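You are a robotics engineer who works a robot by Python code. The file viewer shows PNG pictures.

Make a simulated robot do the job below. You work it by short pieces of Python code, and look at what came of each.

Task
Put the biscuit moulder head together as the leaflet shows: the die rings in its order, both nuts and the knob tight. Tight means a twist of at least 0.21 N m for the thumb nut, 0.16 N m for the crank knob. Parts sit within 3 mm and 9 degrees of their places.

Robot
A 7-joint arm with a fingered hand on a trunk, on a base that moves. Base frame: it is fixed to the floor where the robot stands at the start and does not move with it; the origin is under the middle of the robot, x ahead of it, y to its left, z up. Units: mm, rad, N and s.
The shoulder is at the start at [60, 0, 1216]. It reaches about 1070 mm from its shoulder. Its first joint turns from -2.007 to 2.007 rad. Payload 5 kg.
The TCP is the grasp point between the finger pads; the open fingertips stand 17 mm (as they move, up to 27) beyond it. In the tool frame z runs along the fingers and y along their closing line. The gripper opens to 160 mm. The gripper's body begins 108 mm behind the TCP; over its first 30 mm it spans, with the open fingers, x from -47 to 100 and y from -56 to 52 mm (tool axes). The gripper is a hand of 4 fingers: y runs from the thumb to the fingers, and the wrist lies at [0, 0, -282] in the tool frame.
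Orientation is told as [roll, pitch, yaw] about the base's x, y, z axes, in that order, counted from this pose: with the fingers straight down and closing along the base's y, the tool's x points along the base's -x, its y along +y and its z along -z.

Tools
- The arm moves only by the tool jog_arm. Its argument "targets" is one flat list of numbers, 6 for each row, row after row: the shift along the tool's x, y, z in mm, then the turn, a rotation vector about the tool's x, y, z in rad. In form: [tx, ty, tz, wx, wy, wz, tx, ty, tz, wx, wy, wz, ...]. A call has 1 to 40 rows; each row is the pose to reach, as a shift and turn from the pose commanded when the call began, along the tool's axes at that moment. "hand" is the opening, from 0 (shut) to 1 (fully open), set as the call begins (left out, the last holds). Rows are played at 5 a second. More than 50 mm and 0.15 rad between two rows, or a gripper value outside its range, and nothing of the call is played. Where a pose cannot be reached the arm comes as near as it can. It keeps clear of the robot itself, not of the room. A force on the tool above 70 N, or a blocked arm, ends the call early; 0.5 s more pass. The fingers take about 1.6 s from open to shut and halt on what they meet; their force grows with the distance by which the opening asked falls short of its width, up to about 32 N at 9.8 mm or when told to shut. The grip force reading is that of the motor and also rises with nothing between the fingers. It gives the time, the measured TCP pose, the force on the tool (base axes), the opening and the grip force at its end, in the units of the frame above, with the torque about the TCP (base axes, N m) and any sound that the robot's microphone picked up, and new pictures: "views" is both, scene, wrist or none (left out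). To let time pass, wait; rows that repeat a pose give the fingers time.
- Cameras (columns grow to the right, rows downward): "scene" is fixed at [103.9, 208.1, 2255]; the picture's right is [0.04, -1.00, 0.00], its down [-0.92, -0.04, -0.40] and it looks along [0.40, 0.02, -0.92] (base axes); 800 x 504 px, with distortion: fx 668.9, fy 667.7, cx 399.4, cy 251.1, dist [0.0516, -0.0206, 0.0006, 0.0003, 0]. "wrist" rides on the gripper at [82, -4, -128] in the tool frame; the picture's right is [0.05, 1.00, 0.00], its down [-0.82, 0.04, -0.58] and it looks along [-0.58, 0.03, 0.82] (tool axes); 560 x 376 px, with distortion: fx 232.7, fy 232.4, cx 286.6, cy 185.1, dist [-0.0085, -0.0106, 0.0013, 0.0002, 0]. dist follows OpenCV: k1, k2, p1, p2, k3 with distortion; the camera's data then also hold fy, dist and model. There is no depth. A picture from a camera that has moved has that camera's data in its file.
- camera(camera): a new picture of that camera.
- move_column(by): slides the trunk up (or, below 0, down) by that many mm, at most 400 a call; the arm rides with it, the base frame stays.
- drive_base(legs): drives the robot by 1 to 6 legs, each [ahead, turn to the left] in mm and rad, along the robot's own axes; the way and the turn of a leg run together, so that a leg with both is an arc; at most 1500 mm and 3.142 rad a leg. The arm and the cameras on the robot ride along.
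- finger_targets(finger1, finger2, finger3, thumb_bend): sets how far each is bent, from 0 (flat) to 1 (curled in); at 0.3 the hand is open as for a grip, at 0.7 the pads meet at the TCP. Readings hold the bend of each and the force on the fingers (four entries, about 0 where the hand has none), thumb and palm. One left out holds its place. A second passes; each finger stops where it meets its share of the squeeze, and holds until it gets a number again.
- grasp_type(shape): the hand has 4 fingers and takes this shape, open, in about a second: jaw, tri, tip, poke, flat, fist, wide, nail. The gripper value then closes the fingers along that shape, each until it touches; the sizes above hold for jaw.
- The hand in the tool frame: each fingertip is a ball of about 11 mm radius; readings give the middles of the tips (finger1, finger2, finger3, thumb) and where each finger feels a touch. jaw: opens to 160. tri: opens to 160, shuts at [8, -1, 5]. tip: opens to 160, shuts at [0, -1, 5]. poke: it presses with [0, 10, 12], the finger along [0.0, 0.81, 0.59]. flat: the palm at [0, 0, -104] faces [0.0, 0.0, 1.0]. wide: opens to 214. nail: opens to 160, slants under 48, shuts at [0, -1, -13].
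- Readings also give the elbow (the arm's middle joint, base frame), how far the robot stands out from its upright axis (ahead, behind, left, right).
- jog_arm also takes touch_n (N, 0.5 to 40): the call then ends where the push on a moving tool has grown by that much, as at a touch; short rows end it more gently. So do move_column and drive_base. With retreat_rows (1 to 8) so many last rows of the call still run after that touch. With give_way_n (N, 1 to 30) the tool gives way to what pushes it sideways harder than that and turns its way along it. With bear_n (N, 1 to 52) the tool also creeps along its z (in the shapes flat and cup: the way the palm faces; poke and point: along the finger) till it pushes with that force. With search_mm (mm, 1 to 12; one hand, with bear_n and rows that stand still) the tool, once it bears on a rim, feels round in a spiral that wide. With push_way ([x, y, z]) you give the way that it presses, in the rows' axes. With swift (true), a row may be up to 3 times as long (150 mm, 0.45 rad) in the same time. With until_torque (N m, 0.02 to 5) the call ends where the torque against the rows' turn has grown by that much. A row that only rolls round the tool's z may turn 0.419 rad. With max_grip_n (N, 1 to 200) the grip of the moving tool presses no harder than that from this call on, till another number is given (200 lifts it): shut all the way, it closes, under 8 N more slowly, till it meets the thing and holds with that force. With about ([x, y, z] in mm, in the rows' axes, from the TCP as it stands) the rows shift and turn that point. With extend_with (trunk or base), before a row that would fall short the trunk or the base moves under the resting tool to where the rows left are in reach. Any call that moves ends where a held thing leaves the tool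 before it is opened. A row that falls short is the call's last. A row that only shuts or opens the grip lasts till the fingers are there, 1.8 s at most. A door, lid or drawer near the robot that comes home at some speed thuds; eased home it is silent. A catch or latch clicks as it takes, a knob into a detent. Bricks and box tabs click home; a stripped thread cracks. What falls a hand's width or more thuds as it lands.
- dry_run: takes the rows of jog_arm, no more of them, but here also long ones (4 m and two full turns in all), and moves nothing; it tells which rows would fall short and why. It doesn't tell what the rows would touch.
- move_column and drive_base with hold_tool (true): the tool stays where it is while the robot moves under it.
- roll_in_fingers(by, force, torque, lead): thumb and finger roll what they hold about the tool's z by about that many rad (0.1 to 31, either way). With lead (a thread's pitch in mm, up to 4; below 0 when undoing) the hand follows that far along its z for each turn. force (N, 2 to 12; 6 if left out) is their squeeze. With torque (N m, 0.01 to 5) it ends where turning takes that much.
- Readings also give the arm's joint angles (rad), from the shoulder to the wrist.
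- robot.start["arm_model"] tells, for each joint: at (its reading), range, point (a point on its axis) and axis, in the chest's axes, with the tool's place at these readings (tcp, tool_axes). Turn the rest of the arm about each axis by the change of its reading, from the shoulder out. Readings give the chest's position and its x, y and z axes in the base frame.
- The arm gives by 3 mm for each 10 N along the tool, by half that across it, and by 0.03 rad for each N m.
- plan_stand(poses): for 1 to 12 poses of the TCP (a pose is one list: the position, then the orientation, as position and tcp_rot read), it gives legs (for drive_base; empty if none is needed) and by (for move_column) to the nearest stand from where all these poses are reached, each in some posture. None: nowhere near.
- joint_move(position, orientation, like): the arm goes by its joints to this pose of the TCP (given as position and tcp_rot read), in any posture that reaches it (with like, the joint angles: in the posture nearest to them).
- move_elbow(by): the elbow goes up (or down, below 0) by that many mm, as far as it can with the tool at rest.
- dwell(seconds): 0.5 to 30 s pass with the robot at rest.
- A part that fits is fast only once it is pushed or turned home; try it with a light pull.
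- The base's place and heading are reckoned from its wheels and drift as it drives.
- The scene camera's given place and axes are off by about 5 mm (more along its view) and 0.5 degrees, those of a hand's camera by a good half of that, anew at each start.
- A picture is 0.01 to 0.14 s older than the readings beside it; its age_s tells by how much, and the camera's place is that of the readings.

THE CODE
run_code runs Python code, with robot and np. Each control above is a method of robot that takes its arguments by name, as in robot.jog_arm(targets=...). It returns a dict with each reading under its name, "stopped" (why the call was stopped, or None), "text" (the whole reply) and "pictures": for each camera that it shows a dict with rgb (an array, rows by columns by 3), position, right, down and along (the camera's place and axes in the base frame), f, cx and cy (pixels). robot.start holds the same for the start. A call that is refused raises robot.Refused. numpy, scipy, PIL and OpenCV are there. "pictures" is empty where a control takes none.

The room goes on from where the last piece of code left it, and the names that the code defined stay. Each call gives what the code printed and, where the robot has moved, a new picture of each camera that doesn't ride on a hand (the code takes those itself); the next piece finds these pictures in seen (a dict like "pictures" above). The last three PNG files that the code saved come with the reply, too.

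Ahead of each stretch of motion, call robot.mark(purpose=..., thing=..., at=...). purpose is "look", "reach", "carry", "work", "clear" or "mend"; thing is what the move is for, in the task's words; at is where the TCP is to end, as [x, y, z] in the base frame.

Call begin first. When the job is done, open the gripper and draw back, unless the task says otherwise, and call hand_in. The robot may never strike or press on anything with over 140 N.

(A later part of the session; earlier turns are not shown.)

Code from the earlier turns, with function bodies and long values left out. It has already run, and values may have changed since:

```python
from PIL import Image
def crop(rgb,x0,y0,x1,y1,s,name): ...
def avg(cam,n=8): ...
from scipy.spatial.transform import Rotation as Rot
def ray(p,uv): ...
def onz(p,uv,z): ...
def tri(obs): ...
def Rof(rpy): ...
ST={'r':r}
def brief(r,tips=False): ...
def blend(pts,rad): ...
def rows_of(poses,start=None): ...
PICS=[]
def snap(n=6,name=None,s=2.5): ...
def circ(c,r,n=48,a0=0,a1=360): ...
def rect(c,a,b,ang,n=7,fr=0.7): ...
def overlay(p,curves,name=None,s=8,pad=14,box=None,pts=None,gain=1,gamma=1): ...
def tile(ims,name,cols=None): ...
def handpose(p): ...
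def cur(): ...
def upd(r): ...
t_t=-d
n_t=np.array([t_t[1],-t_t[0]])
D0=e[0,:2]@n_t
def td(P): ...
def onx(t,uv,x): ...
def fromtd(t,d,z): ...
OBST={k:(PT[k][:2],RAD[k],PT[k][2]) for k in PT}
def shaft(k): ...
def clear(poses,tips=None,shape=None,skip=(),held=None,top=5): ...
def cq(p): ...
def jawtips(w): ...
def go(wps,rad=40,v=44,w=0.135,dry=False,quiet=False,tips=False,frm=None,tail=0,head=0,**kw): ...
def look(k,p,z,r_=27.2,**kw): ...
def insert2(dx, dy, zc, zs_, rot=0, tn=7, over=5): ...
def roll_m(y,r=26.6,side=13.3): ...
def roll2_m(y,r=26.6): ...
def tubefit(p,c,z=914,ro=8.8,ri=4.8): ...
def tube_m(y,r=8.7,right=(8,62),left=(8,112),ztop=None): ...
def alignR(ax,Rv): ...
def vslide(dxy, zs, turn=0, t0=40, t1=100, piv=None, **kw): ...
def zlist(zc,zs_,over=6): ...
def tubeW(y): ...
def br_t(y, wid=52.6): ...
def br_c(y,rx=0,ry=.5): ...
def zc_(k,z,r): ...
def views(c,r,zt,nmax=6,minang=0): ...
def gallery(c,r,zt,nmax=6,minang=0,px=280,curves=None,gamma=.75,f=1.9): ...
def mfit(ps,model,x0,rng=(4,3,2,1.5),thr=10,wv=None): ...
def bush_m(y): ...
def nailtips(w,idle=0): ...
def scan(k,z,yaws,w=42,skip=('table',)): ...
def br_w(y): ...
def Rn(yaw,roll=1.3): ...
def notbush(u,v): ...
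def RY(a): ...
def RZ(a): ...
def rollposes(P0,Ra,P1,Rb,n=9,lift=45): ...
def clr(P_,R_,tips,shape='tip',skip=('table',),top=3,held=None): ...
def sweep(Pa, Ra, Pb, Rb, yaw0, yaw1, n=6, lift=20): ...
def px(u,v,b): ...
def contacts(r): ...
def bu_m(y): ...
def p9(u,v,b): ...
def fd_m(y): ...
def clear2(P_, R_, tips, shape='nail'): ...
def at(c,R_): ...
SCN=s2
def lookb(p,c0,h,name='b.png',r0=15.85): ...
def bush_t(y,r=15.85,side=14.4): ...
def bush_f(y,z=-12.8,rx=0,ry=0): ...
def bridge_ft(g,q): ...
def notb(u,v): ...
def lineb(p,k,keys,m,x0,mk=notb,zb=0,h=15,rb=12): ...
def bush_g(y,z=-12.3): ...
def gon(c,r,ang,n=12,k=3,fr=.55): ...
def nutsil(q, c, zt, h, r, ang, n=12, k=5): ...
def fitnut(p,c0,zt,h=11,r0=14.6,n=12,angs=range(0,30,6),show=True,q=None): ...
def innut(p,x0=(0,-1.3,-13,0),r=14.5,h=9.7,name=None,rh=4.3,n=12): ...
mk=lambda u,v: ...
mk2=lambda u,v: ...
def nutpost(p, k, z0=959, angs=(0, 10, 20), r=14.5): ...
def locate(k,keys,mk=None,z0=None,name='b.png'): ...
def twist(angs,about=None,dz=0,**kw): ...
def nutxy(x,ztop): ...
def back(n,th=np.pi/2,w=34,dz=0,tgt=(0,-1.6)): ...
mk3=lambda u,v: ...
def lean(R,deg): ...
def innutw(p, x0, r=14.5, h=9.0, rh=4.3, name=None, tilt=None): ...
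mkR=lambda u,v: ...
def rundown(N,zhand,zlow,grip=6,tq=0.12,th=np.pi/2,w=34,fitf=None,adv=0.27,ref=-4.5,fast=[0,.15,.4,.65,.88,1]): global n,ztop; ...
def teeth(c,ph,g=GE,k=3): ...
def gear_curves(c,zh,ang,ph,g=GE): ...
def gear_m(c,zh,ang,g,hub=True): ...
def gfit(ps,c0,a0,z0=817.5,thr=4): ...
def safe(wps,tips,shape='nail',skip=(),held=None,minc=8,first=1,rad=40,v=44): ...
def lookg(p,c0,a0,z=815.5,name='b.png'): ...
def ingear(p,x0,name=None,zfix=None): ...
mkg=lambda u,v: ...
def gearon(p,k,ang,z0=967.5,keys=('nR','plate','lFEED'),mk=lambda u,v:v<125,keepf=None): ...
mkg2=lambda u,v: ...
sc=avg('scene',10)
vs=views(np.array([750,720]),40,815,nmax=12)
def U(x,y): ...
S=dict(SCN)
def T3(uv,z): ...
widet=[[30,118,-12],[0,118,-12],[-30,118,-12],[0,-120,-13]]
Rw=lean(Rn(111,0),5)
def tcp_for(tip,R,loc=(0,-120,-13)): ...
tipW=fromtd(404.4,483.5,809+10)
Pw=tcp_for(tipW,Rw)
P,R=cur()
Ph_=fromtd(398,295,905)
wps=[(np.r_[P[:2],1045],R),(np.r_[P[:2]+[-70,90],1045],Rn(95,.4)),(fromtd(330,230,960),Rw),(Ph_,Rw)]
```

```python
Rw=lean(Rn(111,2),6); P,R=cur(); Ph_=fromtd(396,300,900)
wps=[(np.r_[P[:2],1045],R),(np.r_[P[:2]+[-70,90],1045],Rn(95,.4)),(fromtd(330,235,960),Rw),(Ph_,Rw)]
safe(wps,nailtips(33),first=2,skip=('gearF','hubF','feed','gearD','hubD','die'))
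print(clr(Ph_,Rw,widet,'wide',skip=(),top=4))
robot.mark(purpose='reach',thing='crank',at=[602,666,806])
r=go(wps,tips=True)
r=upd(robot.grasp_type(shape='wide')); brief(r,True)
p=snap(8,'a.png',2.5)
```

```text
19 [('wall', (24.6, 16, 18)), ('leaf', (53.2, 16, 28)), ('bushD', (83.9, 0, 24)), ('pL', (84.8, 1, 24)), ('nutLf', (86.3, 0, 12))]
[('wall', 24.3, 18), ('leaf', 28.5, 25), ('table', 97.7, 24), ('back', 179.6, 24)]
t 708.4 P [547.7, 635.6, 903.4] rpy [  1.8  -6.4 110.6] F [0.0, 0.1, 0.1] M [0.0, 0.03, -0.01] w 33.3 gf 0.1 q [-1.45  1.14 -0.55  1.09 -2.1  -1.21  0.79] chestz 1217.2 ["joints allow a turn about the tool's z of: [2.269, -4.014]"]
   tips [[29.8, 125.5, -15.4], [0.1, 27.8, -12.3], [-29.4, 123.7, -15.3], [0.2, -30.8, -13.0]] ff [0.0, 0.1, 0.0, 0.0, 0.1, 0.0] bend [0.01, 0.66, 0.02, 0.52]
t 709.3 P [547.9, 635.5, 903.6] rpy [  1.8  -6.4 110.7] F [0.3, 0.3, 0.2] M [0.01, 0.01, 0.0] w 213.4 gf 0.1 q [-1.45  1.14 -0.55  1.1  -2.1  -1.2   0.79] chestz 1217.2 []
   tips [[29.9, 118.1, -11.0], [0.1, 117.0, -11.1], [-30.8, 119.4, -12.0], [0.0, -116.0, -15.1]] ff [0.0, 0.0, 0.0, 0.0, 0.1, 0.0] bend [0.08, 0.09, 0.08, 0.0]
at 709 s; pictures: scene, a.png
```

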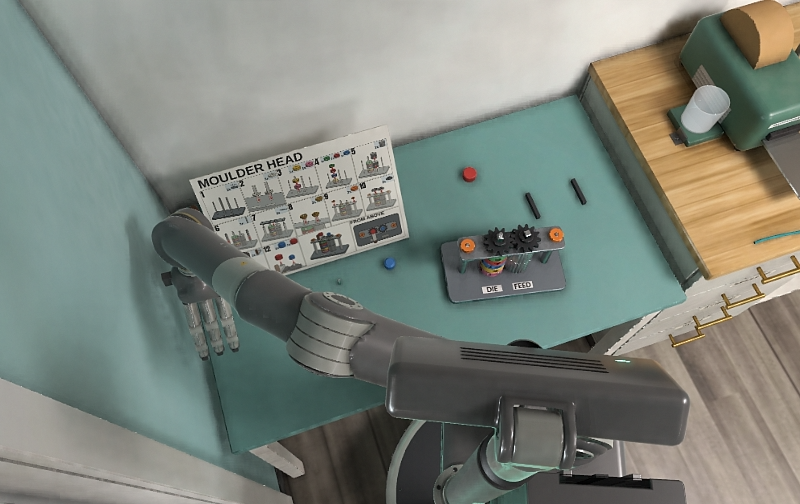

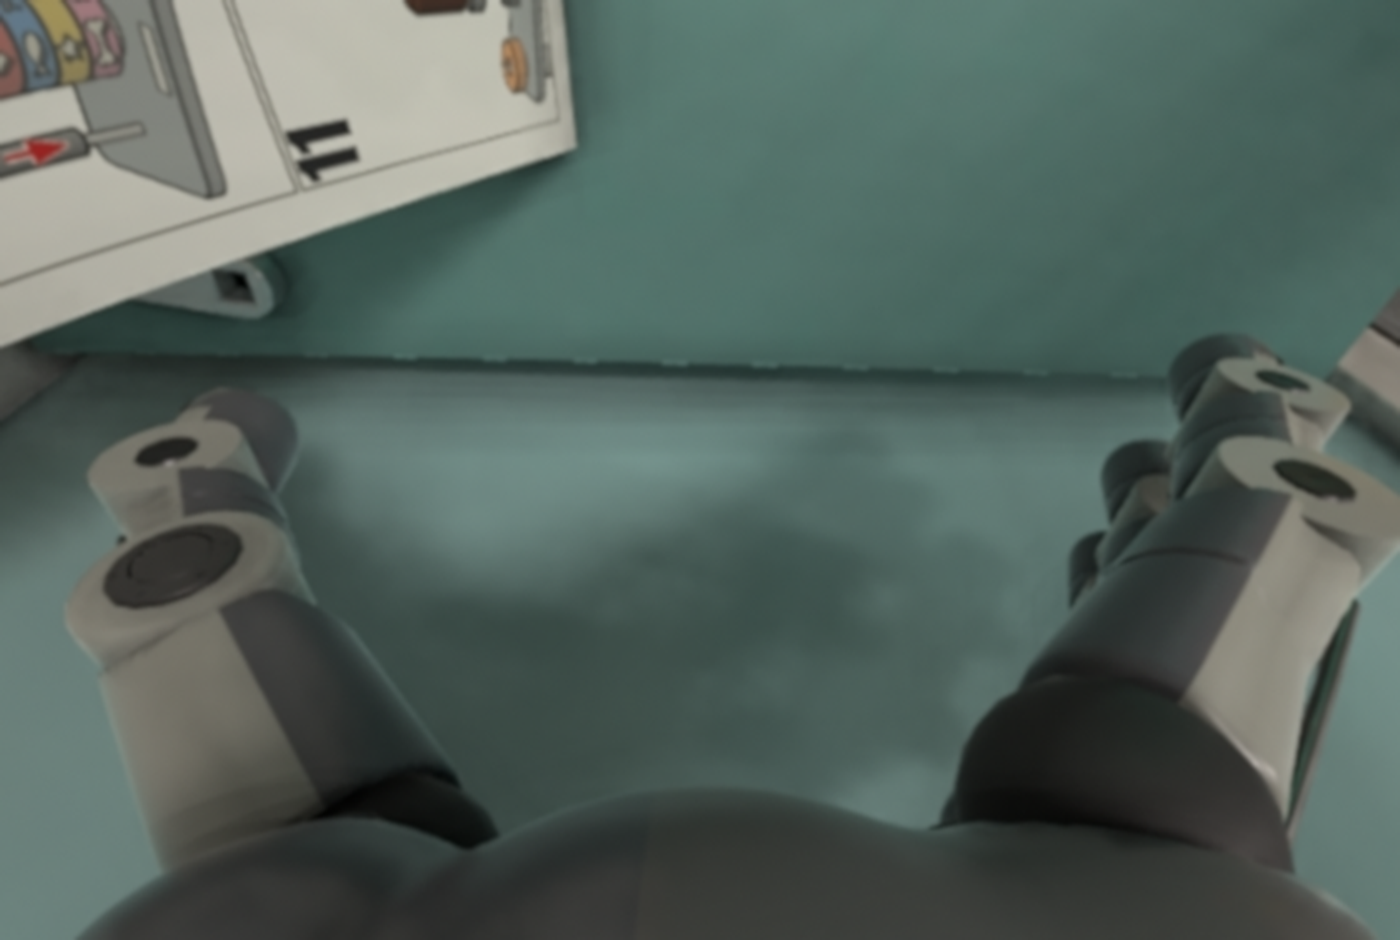

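```python
p=PICS[-1]; q=cq(p)
a=overlay(q,[np.array([fromtd(404.4,483.5,809)]),np.array([fromtd(352,348,799),fromtd(353,424,930),fromtd(353,400,890)]),np.array([fromtd(442,d,798) for d in range(200,600,30)])],None,7,box=[0,40,250,170],gamma=.7)
Image.fromarray(a).save('a.png')
sc2=avg('scene',8); S2=dict(S); S2['rgb']=sc2['rgb']
P,R=np.array(ST['r']['position']),Rof(ST['r']['tcp_rot'])
cv=[np.array([P+R@[x,0,z] for x in (-47,-70,-90)]) for z in (-108,-138,-167,-200)]
overlay(S2,cv+[np.array([P+R@[65*np.cos(a),65*np.sin(a),-282] for a in np.arange(24)*np.pi/12])],'b.png',7,box=[135,195,275,365],gamma=.7)
```

```text
0.7174833909106962
at 709 s; pictures: a.png, b.png
```

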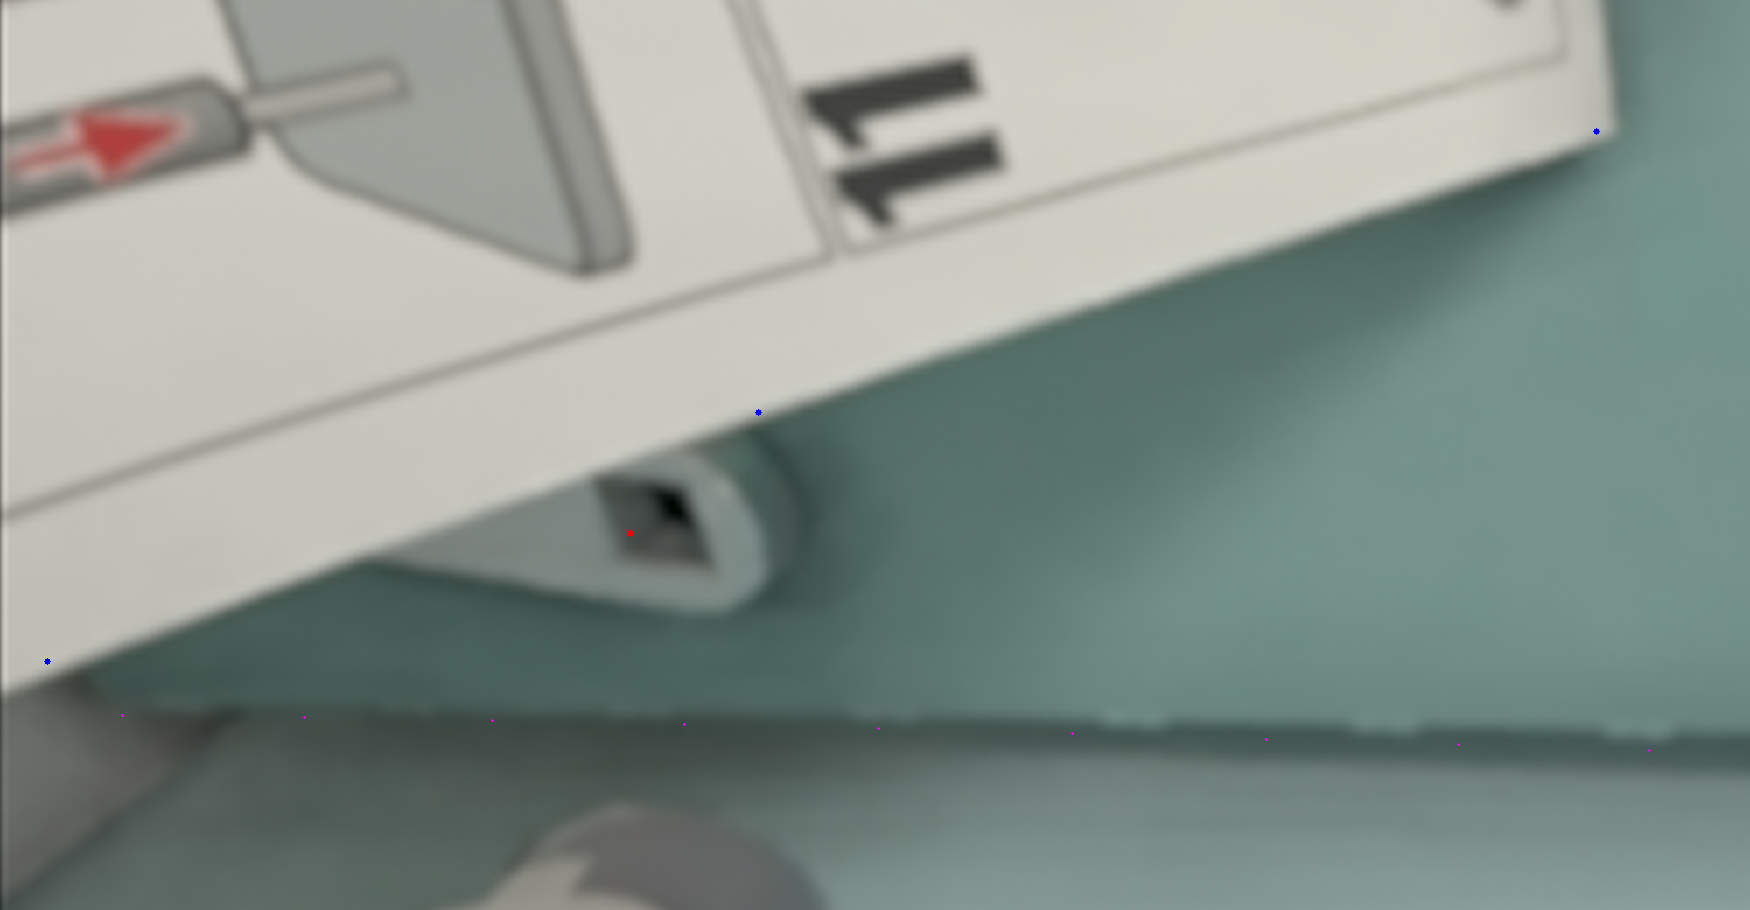

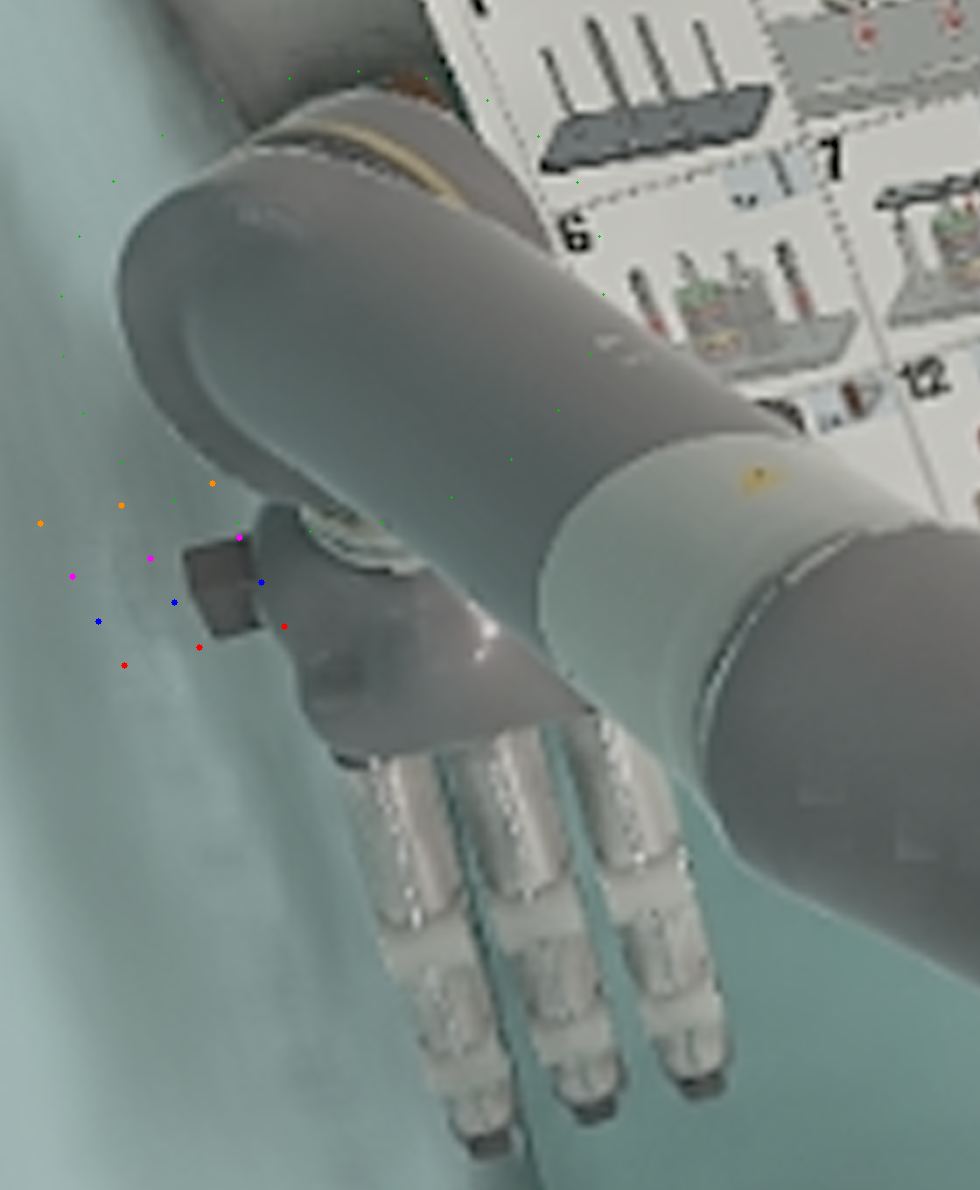

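```python
uvh=[655/7-.5,40+523/7-.5]
for z in (805,807.5,810): X=onz(q,uvh,z); print(z,td(X))
X,e=tri([(q,np.array(uvh)),(S,np.array(U(323,636)))]); print('tri',td(X),X[2],e)
X,e=tri([(q,np.array([1615/7-.5,40+135/7-.5])),(S,np.array(U(607,1008)))]); print('leaf corner',td(X),X[2],e, td(onz(q,[1615/7-.5,40+135/7-.5],799)))
for uv in ([690/7-.5,40+445/7-.5],[50/7-.5,40+678/7-.5]):
    d=ray(q,uv); o=q['position']; s=(353-td(o)[0])/(d[:2]@t_t); print('leaf edge',td(o+s*d),(o+s*d)[2])
hole=fromtd(402.8,481.5,809.5)
box=np.array([[-58,0,-145,10],[-58,10,-150,10],[-58,-10,-150,10]])
tl_=np.array(ST['r']['fingertips'][3]); tips=ST['r']['fingertips']
for ln,ro in ((6,2),(8,2),(8,1),(9,1.5)):
    Rw=lean(Rn(111,ro),ln); Pw=tcp_for(hole+[0,0,10],Rw,tl_); print(ln,ro,np.round(td(Pw),1),round(Pw[2],1),clr(Pw,Rw,tips,'wide',skip=(),top=3,held=box))
```

```text
805 [404.67 482.65]
807.5 [403.44 480.6 ]
810 [402.21 478.55]
tri [406.43 487.21] 800.4407709235459 [array([-1.06, -0.47]), array([-0.17,  0.34])]
leaf corner [351.1  344.78] 805.6552353390383 [array([-0.17,  0.53]), array([0.19, 0.03])] [352.31 345.81]
leaf edge [353.  401.7] 896.5908990403113
leaf edge [353.   422.03] 932.0173517756061
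6 2 [404.5 365. ] 808.5 [('wall', 3.0, 30), ('table', 8.5, 24), ('leaf', 18.1, 0)]
8 2 [405.  365.1] 808.6 [('wall', 7.7, 30), ('table', 8.5, 24), ('leaf', 15.7, 0)]
8 1 [405.  365.3] 806.6 [('table', 5.4, 6), ('wall', 7.7, 30), ('leaf', 16.6, 0)]
9 1.5 [405.3 365.2] 807.6 [('table', 6.9, 6), ('wall', 10.1, 30), ('leaf', 15.0, 0)]
at 709 s; pictures: none, as the robot has not moved
```

```python
hole=fromtd(403.3,481.2,809.5); Rw=lean(Rn(111,1.5),9); Pw=tcp_for(hole+[0,0,10],Rw,tl_)
wps=[(Pw+[0,0,45]-np.r_[n_t*12,0],Rw),(Pw+[0,0,16],Rw)]
safe(wps,tips,'wide',first=0,held=box,v=22,rad=20)
r=go(wps,v=22,rad=20,tips=True)
tp=np.array(r['position'])+Rof(r['tcp_rot'])@np.array(r['fingertips'][3]); print('thumb tip',td(tp),tp[2])
p=snap(6,'a.png',2.5); Ph,Rh=handpose(p); tp2=Ph+Rh@tl_; print(td(tp2),tp2[2])
if not r['stopped'] and not r.get('touch'):
    dxy=hole[:2]-(tp+tp2)[:2]/2; print(dxy)
    r=vslide(dxy,[4,8,11,13,14.5,16,17,18,19,20,21,22,23],touch_n=3.5); brief(r,True); contacts(r)
    tp=np.array(r['position'])+Rof(r['tcp_rot'])@np.array(r['fingertips'][3]); print('thumb tip',td(tp),tp[2])
    p=snap(6,'b.png',2.5)
```

```text
7 [('wall', (9.6, 5, 30)), ('leaf', (22.7, 6, 0)), ('table', (22.9, 6, 6)), ('back', (118.8, 6, 24)), ('peg2', (157.0, 6, 4))]
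t 711.0 P [603.4, 667.3, 823.2] rpy [  1.7  -9.2 110.9] F [1.0, 0.3, 0.6] M [-0.03, -0.02, 0.0] w 213.8 gf 0.0 q [-1.29  1.4  -0.51  0.73 -2.05 -1.23  0.81] chestz 1217.2 ["joints allow a turn about the tool's z of: [2.094, -4.014]"]
   tips [[29.9, 117.9, -12.3], [-0.5, 119.3, -12.7], [-29.5, 118.5, -11.6], [-0.2, -119.8, -16.9]] ff [0.0, 0.0, 0.1, 0.0, 0.0, 0.0] bend [0.08, 0.08, 0.08, 0.0]
thumb tip [403.61 485.18] 836.4776981258422
[405.11 479.79] 835.1138515211007
[-0.82 -1.45]
t 713.4 P [603.0, 667.8, 806.5] rpy [  0.4  -9.4 111.2] F [0.2, -0.1, 2.7] M [0.04, -0.25, 0.05] w 212.9 gf 0.0 q [-1.3   1.42 -0.52  0.75 -2.06 -1.18  0.78] chestz 1217.2 ['touch: [-, -, -, [1.7, -118.5, -6.6]]', "joints allow a turn about the tool's z of: [2.269, -4.014]", "stopped in row 9: the force on the tool changed by as much as was asked; the commanded pose now lies on the row's line, as far along as the tool got"]
   tips [[29.9, 117.9, -12.3], [-0.5, 119.3, -12.7], [-29.5, 118.5, -11.6], [0.0, -120.2, -15.8]] ff [0.0, 0.1, 0.1, 0.1, 2.3, 0.1] bend [0.08, 0.08, 0.08, 0.0]
  finger 3 offset [-1.58 -0.8  -9.34] down deg 79 at [714.5  708.14 811.92]
thumb tip [404.33 485.07] 821.2575120919141
at 713 s; pictures: scene, a.png, b.png
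```

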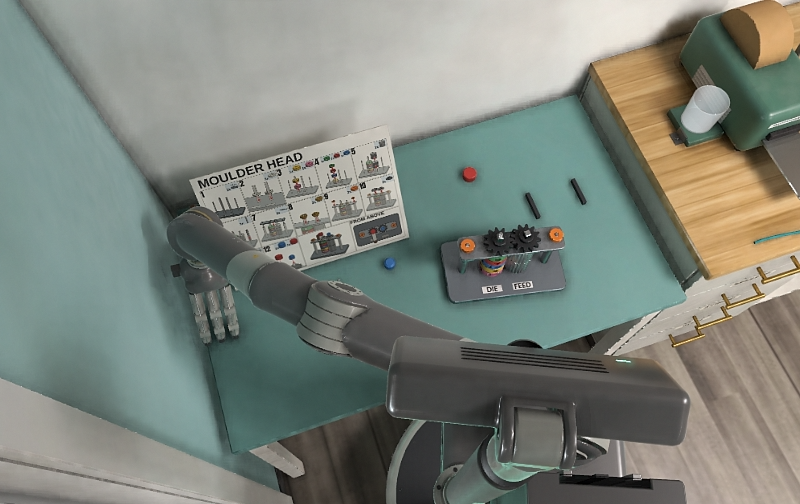

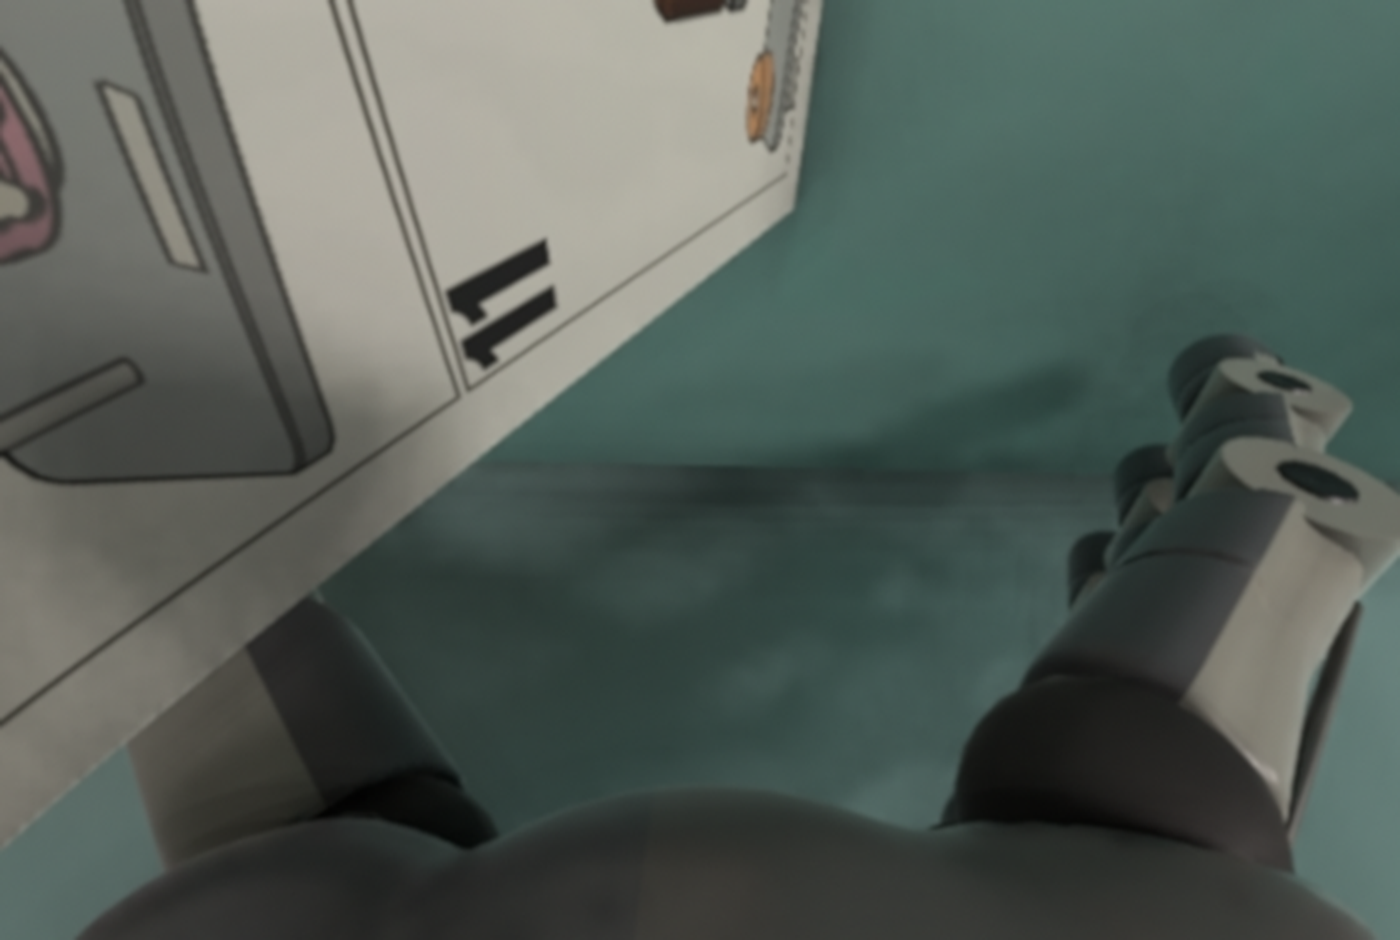

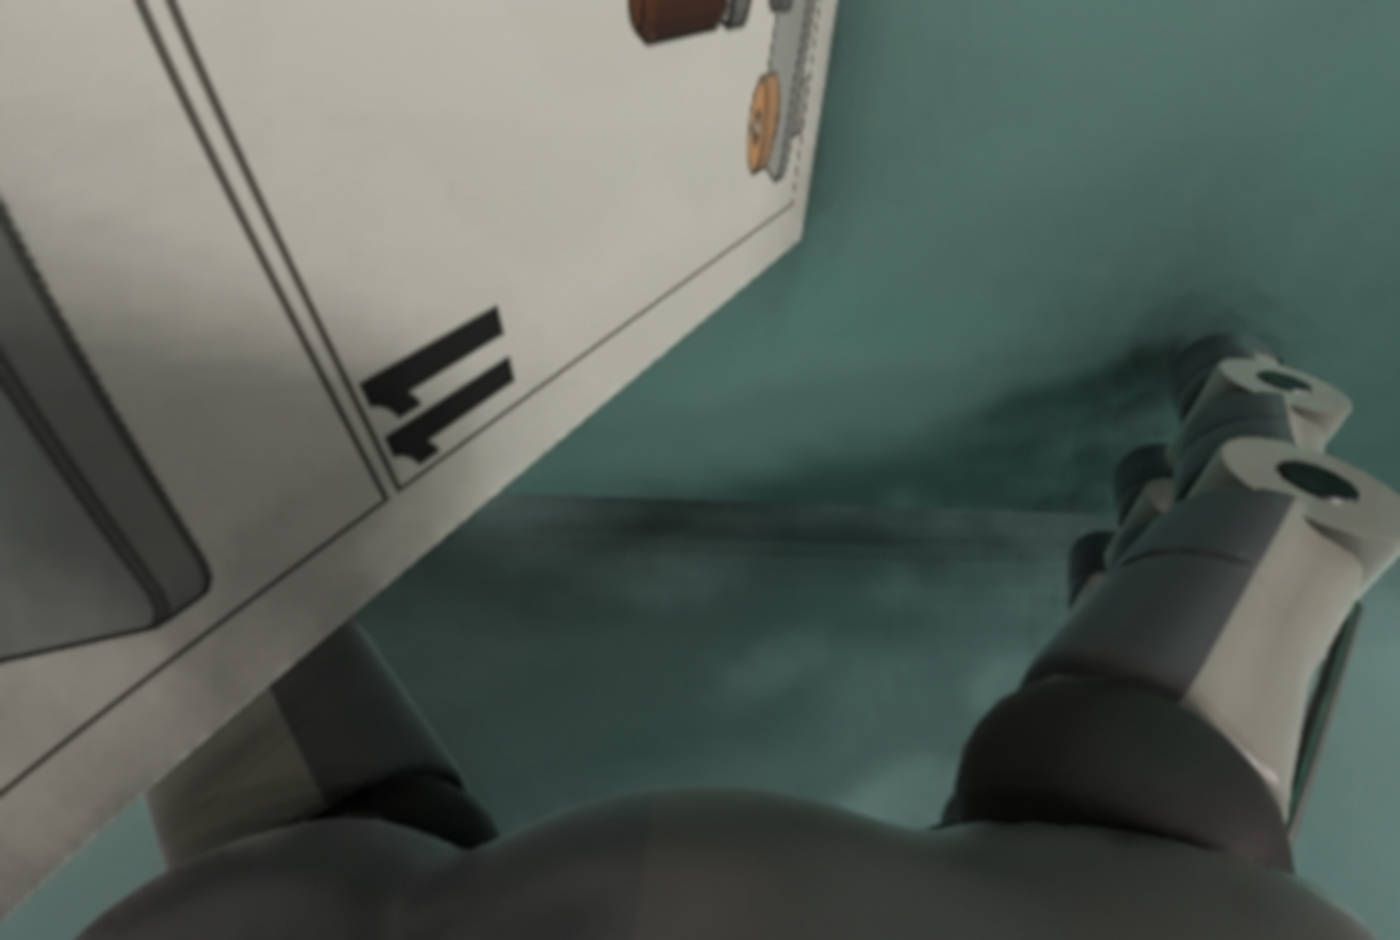

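```python
robot.mark(purpose='work',thing='crank',at=[510,620,806])
P,R=cur(); wps=[(P+np.r_[-n_t*4,-0.8],R),(P+np.r_[-n_t*105-t_t*4,-0.8],R)]
r=go(wps,v=15,rad=3,tips=True); contacts(r)
tp=np.array(r['position'])+Rof(r['tcp_rot'])@np.array(r['fingertips'][3]); print('thumb tip',td(tp),tp[2])
p=snap(6,'a.png',2.5)
```

```text
t 715.6 P [506.6, 625.3, 806.6] rpy [  0.5  -9.2 111. ] F [-0.3, 0.7, 5.0] M [0.13, -0.47, 0.0] w 213.8 gf 0.0 q [-1.52  1.22 -0.52  1.24 -2.03 -0.93  0.59] chestz 1217.2 ['touch: [-, -, -, [4.9, -122.0, -8.4]]', "joints allow a turn about the tool's z of: [2.443, -3.84]"]
   tips [[29.9, 117.9, -12.3], [-0.5, 119.3, -12.7], [-29.5, 118.5, -11.6], [0.0, -120.2, -15.8]] ff [0.1, 0.1, 0.1, 0.1, 4.4, 0.0] bend [0.08, 0.08, 0.08, 0.0]
  finger 3 offset [ 2.93 -2.79 -8.1 ] down deg 63 at [622.69 663.52 813.03]
thumb tip [399.16 379.86] 821.1295912974097
at 716 s; pictures: scene, a.png
```

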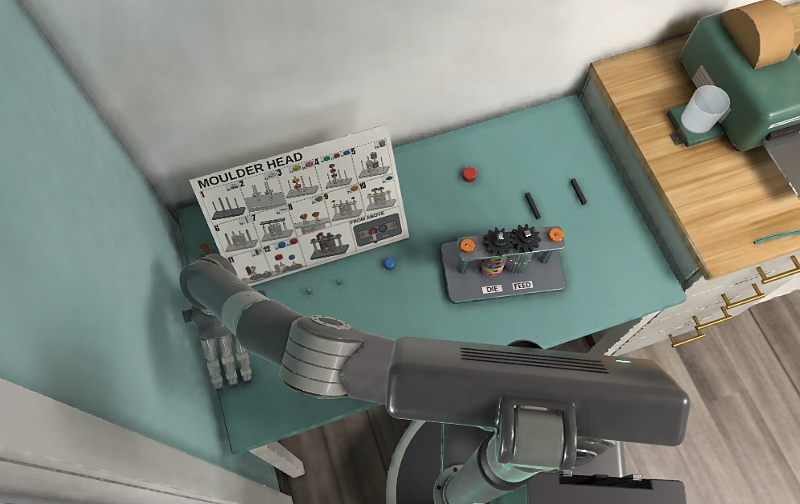

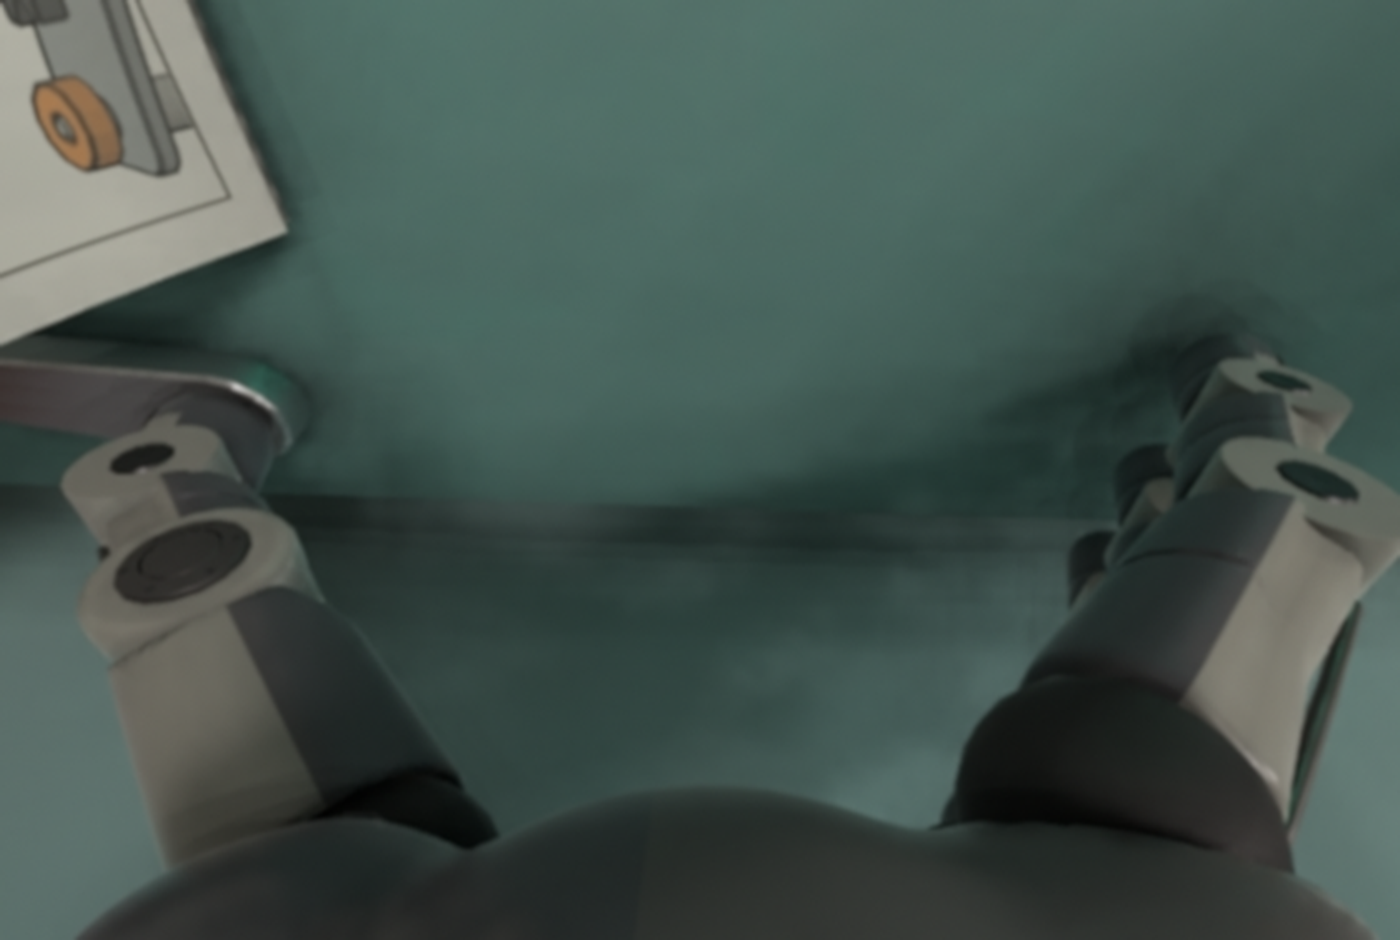

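```python
P,R=cur(); tl_=np.array([0,-120.,-15.8]); T0=P+R@tl_
pts=[T0,fromtd(397,262,T0[2]),fromtd(285,178,T0[2])]
poly,idx=blend(pts,75); s=np.r_[0,np.cumsum(np.linalg.norm(np.diff(poly,axis=0),axis=1))]
N=16; wts=np.r_[.4,.8,np.ones(N-4),.7,.3]; ss=np.cumsum(wts)/wts.sum()*s[-1]
tipp=np.c_[[np.interp(ss,s,poly[:,k]) for k in range(3)]].T
poses=[]
for sv,T in zip(ss,tipp):
    u=np.clip((sv-30)/(s[-1]-60),0,1); u=u*u*(3-2*u); Rz=Rot.from_euler('z',24*u,degrees=True).as_matrix()@R; poses.append((T-Rz@tl_,Rz))
# trailer
h=td(T0); b=h+np.array([-1,65.]); mind=1e9
for T in np.c_[[np.interp(np.linspace(0,s[-1],200),s,poly[:,k]) for k in range(3)]].T:
    h=td(T); u=(b-h)/np.linalg.norm(b-h); b=h+65*u
    mind=min(mind,min(np.linalg.norm(h+u*l-[352,346]) for l in np.arange(0,90,5))-14)
print('end hole',h,'handle',h+78*u,'dir',21+np.degrees(np.arctan2(u[0],u[1])),'min to leaflet corner',mind)
print(clear(poses,ST['r']['fingertips'],'wide',held=box,top=4))
rows=rows_of(poses); print(robot.dry_run(targets=rows)['text'],np.max(np.linalg.norm(np.diff([a for a,b in poses],axis=0),axis=1)))
```

```text
end hole [285. 178.] handle [340.12 233.19] dir 65.96352051854711 min to leaflet corner 29.20672282478329
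[('table', (7.2, 15, 6)), ('wall', (13.9, 0, 30)), ('leaf', (30.7, 0, 26)), ('peg2', (126.7, 0, 4))]
every row is in reach
fingertips at the last pose, as now bent (base frame): [[323.0, 298.0, 813.0], [302.0, 318.0, 818.0], [282.0, 340.0, 822.0], [472.0, 486.0, 817.0]] 21.15738507155463
at 716 s; pictures: scene
```

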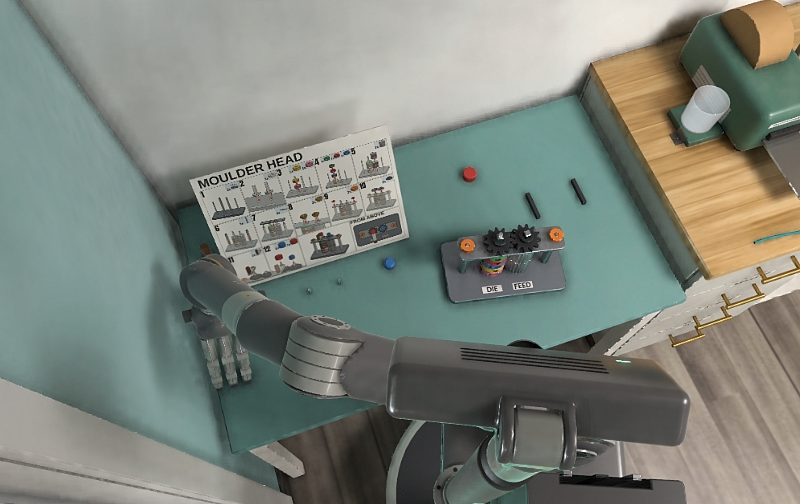

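```python
r=robot.jog_arm(targets=rows); ST['cR']=poses[-1][1] if not r['stopped'] else Rof(r['tcp_rot']); upd(r); brief(r,True); contacts(r)
p=snap(6,'a.png',2.5)
```

```text
t 719.2 P [384.1, 402.7, 805.1] rpy [ -0.1  -9.1 135.1] F [0.2, 2.0, 4.2] M [0.35, -0.4, 0.13] w 213.8 gf 0.1 q [-1.5   0.82 -0.24  2.12 -1.86 -0.39 -0.49] chestz 1217.2 ['touch: [-, -, -, [4.3, -121.3, -7.1]]', "joints allow a turn about the tool's z of: [3.491, -3.142]"]
   tips [[29.9, 117.9, -12.3], [-0.5, 119.3, -12.7], [-29.5, 118.5, -11.6], [-0.5, -119.0, -15.6]] ff [0.1, 0.0, 0.1, 0.0, 5.6, 0.0] bend [0.08, 0.08, 0.08, 0.0]
  finger 3 offset [ 4.05 -0.76 -9.14] down deg 66 at [473.53 484.8  811.67]
at 719 s; pictures: scene, a.png
```

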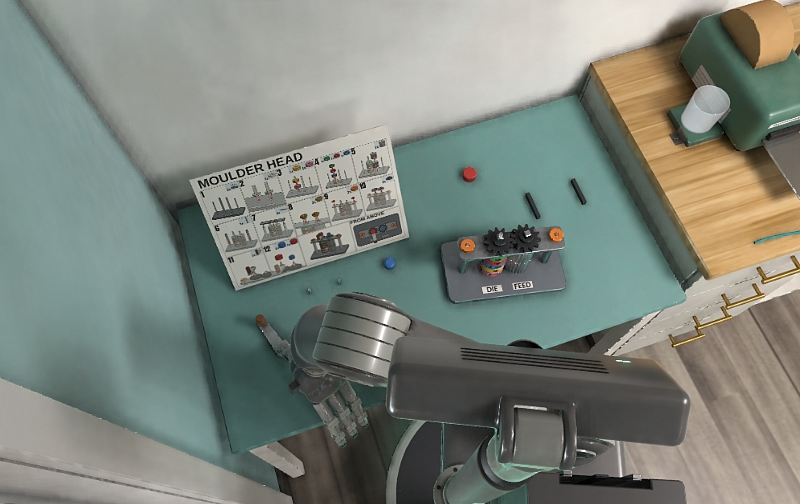

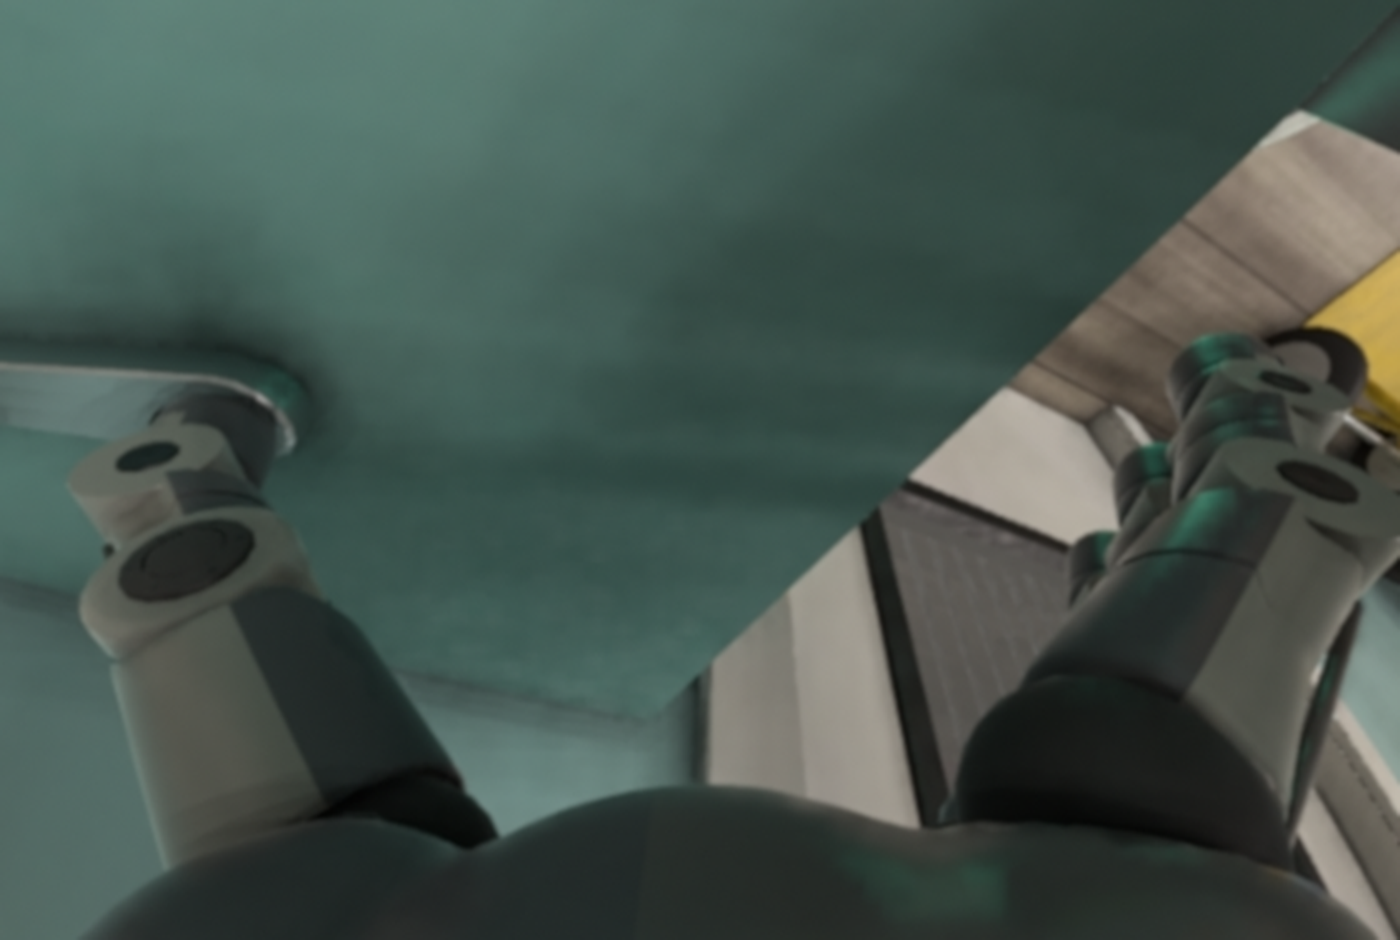

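```python
sc3=avg('scene',8); S3=dict(S); S3['rgb']=sc3['rgb']
def crank_curves(h,a,zt=811.5,L=78,r0=15,r1=12,rh=10,zh=848,side=13):
    u=np.array([np.cos(np.radians(a)),np.sin(np.radians(a)),0]); v=np.array([-u[1],u[0],0]); H=np.r_[h[:2],zt]; E=H+L*u
    s=np.linspace(.15,.85,9)[:,None]
    return [np.vstack([H+v*r0+(E+v*r1-H-v*r0)*s,H-v*r0+(E-v*r1-H+v*r0)*s,circ(H,r0,12,a+100,a+275)[0]]),rect(H,side,side,a,3)[0],circ(np.r_[E[:2],zh],rh,16)[0]]
hc=np.array([470.5,487.5]); ht=onz(S3,[260.5,318],848); print(ht,np.linalg.norm(ht[:2]-hc),np.degrees(np.arctan2(*(ht[:2]-hc)[::-1])))
a0=np.degrees(np.arctan2(*(ht[:2]-hc)[::-1]))
tile([overlay(S3,crank_curves(hc,a0),None,11,box=[245,305,305,370],gamma=.7),overlay(cq(PICS[-1]),crank_curves(hc,a0,809.5),None,5,box=[0,110,140,230],gamma=.7)],'b.png')
```

```text
0.7175054845434952
[528.83 533.28 848.  ] 74.14672496633109 38.12503151484789
at 719 s; pictures: b.png
```

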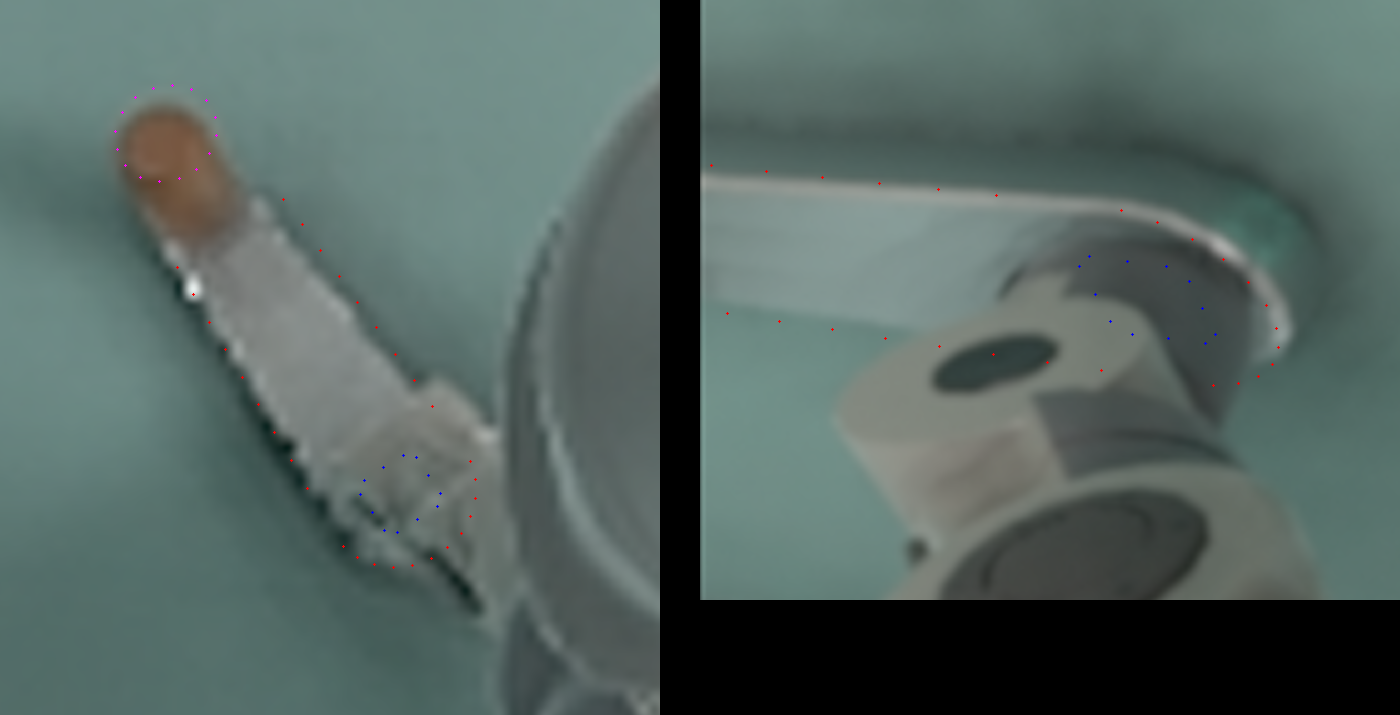

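```python
hc=np.array([470.5,487.5]); a0=39; u=np.array([np.cos(np.radians(a0)),np.sin(np.radians(a0))]); c=hc+43*u
OBST['handle']=(hc+76*u,11,851)
P,R=cur(); Rg=Rn(a0,0.8)
wps=[(P+[0,0,45],R),(np.r_[(P[:2]+c)/2,885],Rn(85,.8)),(np.r_[c,872],Rg)]
safe(wps,ST['r']['fingertips'],'wide',held=box,skip=('table',),first=1,rad=30)
robot.mark(purpose='reach',thing='crank',at=[504,515,800])
r=go(wps,rad=30); r=upd(robot.grasp_type(shape='nail')); brief(r,True)
p=snap(8,'a.png',2.5); overlay(cq(p),crank_curves(hc,a0,809.5,zh=846),'b.png',7,pad=14,gamma=.7)
```

```text
16 [('wall', (28.2, 14, 18)), ('handle', (41.7, 1, 24)), ('peg2', (58.0, 14, 24)), ('peg1', (82.7, 14, 24)), ('leaf', (113.4, 11, 24))]
t 722.9 P [505.6, 514.3, 871.1] rpy [ 0.9 -0.2 38.5] F [0.5, -0.4, 0.8] M [-0.01, 0.04, -0.02] w 213.7 gf 0.1 q [-1.71  1.03 -0.74  1.62 -1.99 -1.    1.77] chestz 1216.8 ["joints allow a turn about the tool's z of: [1.222, -5.236]"]
t 723.8 P [505.2, 514.7, 870.9] rpy [ 0.8 -0.2 38.7] F [0.0, 0.8, 0.0] M [0.0, 0.02, -0.02] w 160.1 gf 0.0 q [-1.71  1.03 -0.74  1.62 -1.99 -1.    1.77] chestz 1216.8 []
   tips [[30.1, 124.6, -14.8], [-0.7, 91.1, 5.9], [-30.2, 124.8, -14.3], [-0.1, -93.8, 2.3]] ff [0.0, 0.0, 0.1, 0.0, 0.0, 0.0] bend [0.01, 0.29, 0.02, 0.26]
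at 724 s; pictures: scene, a.png, b.png
```

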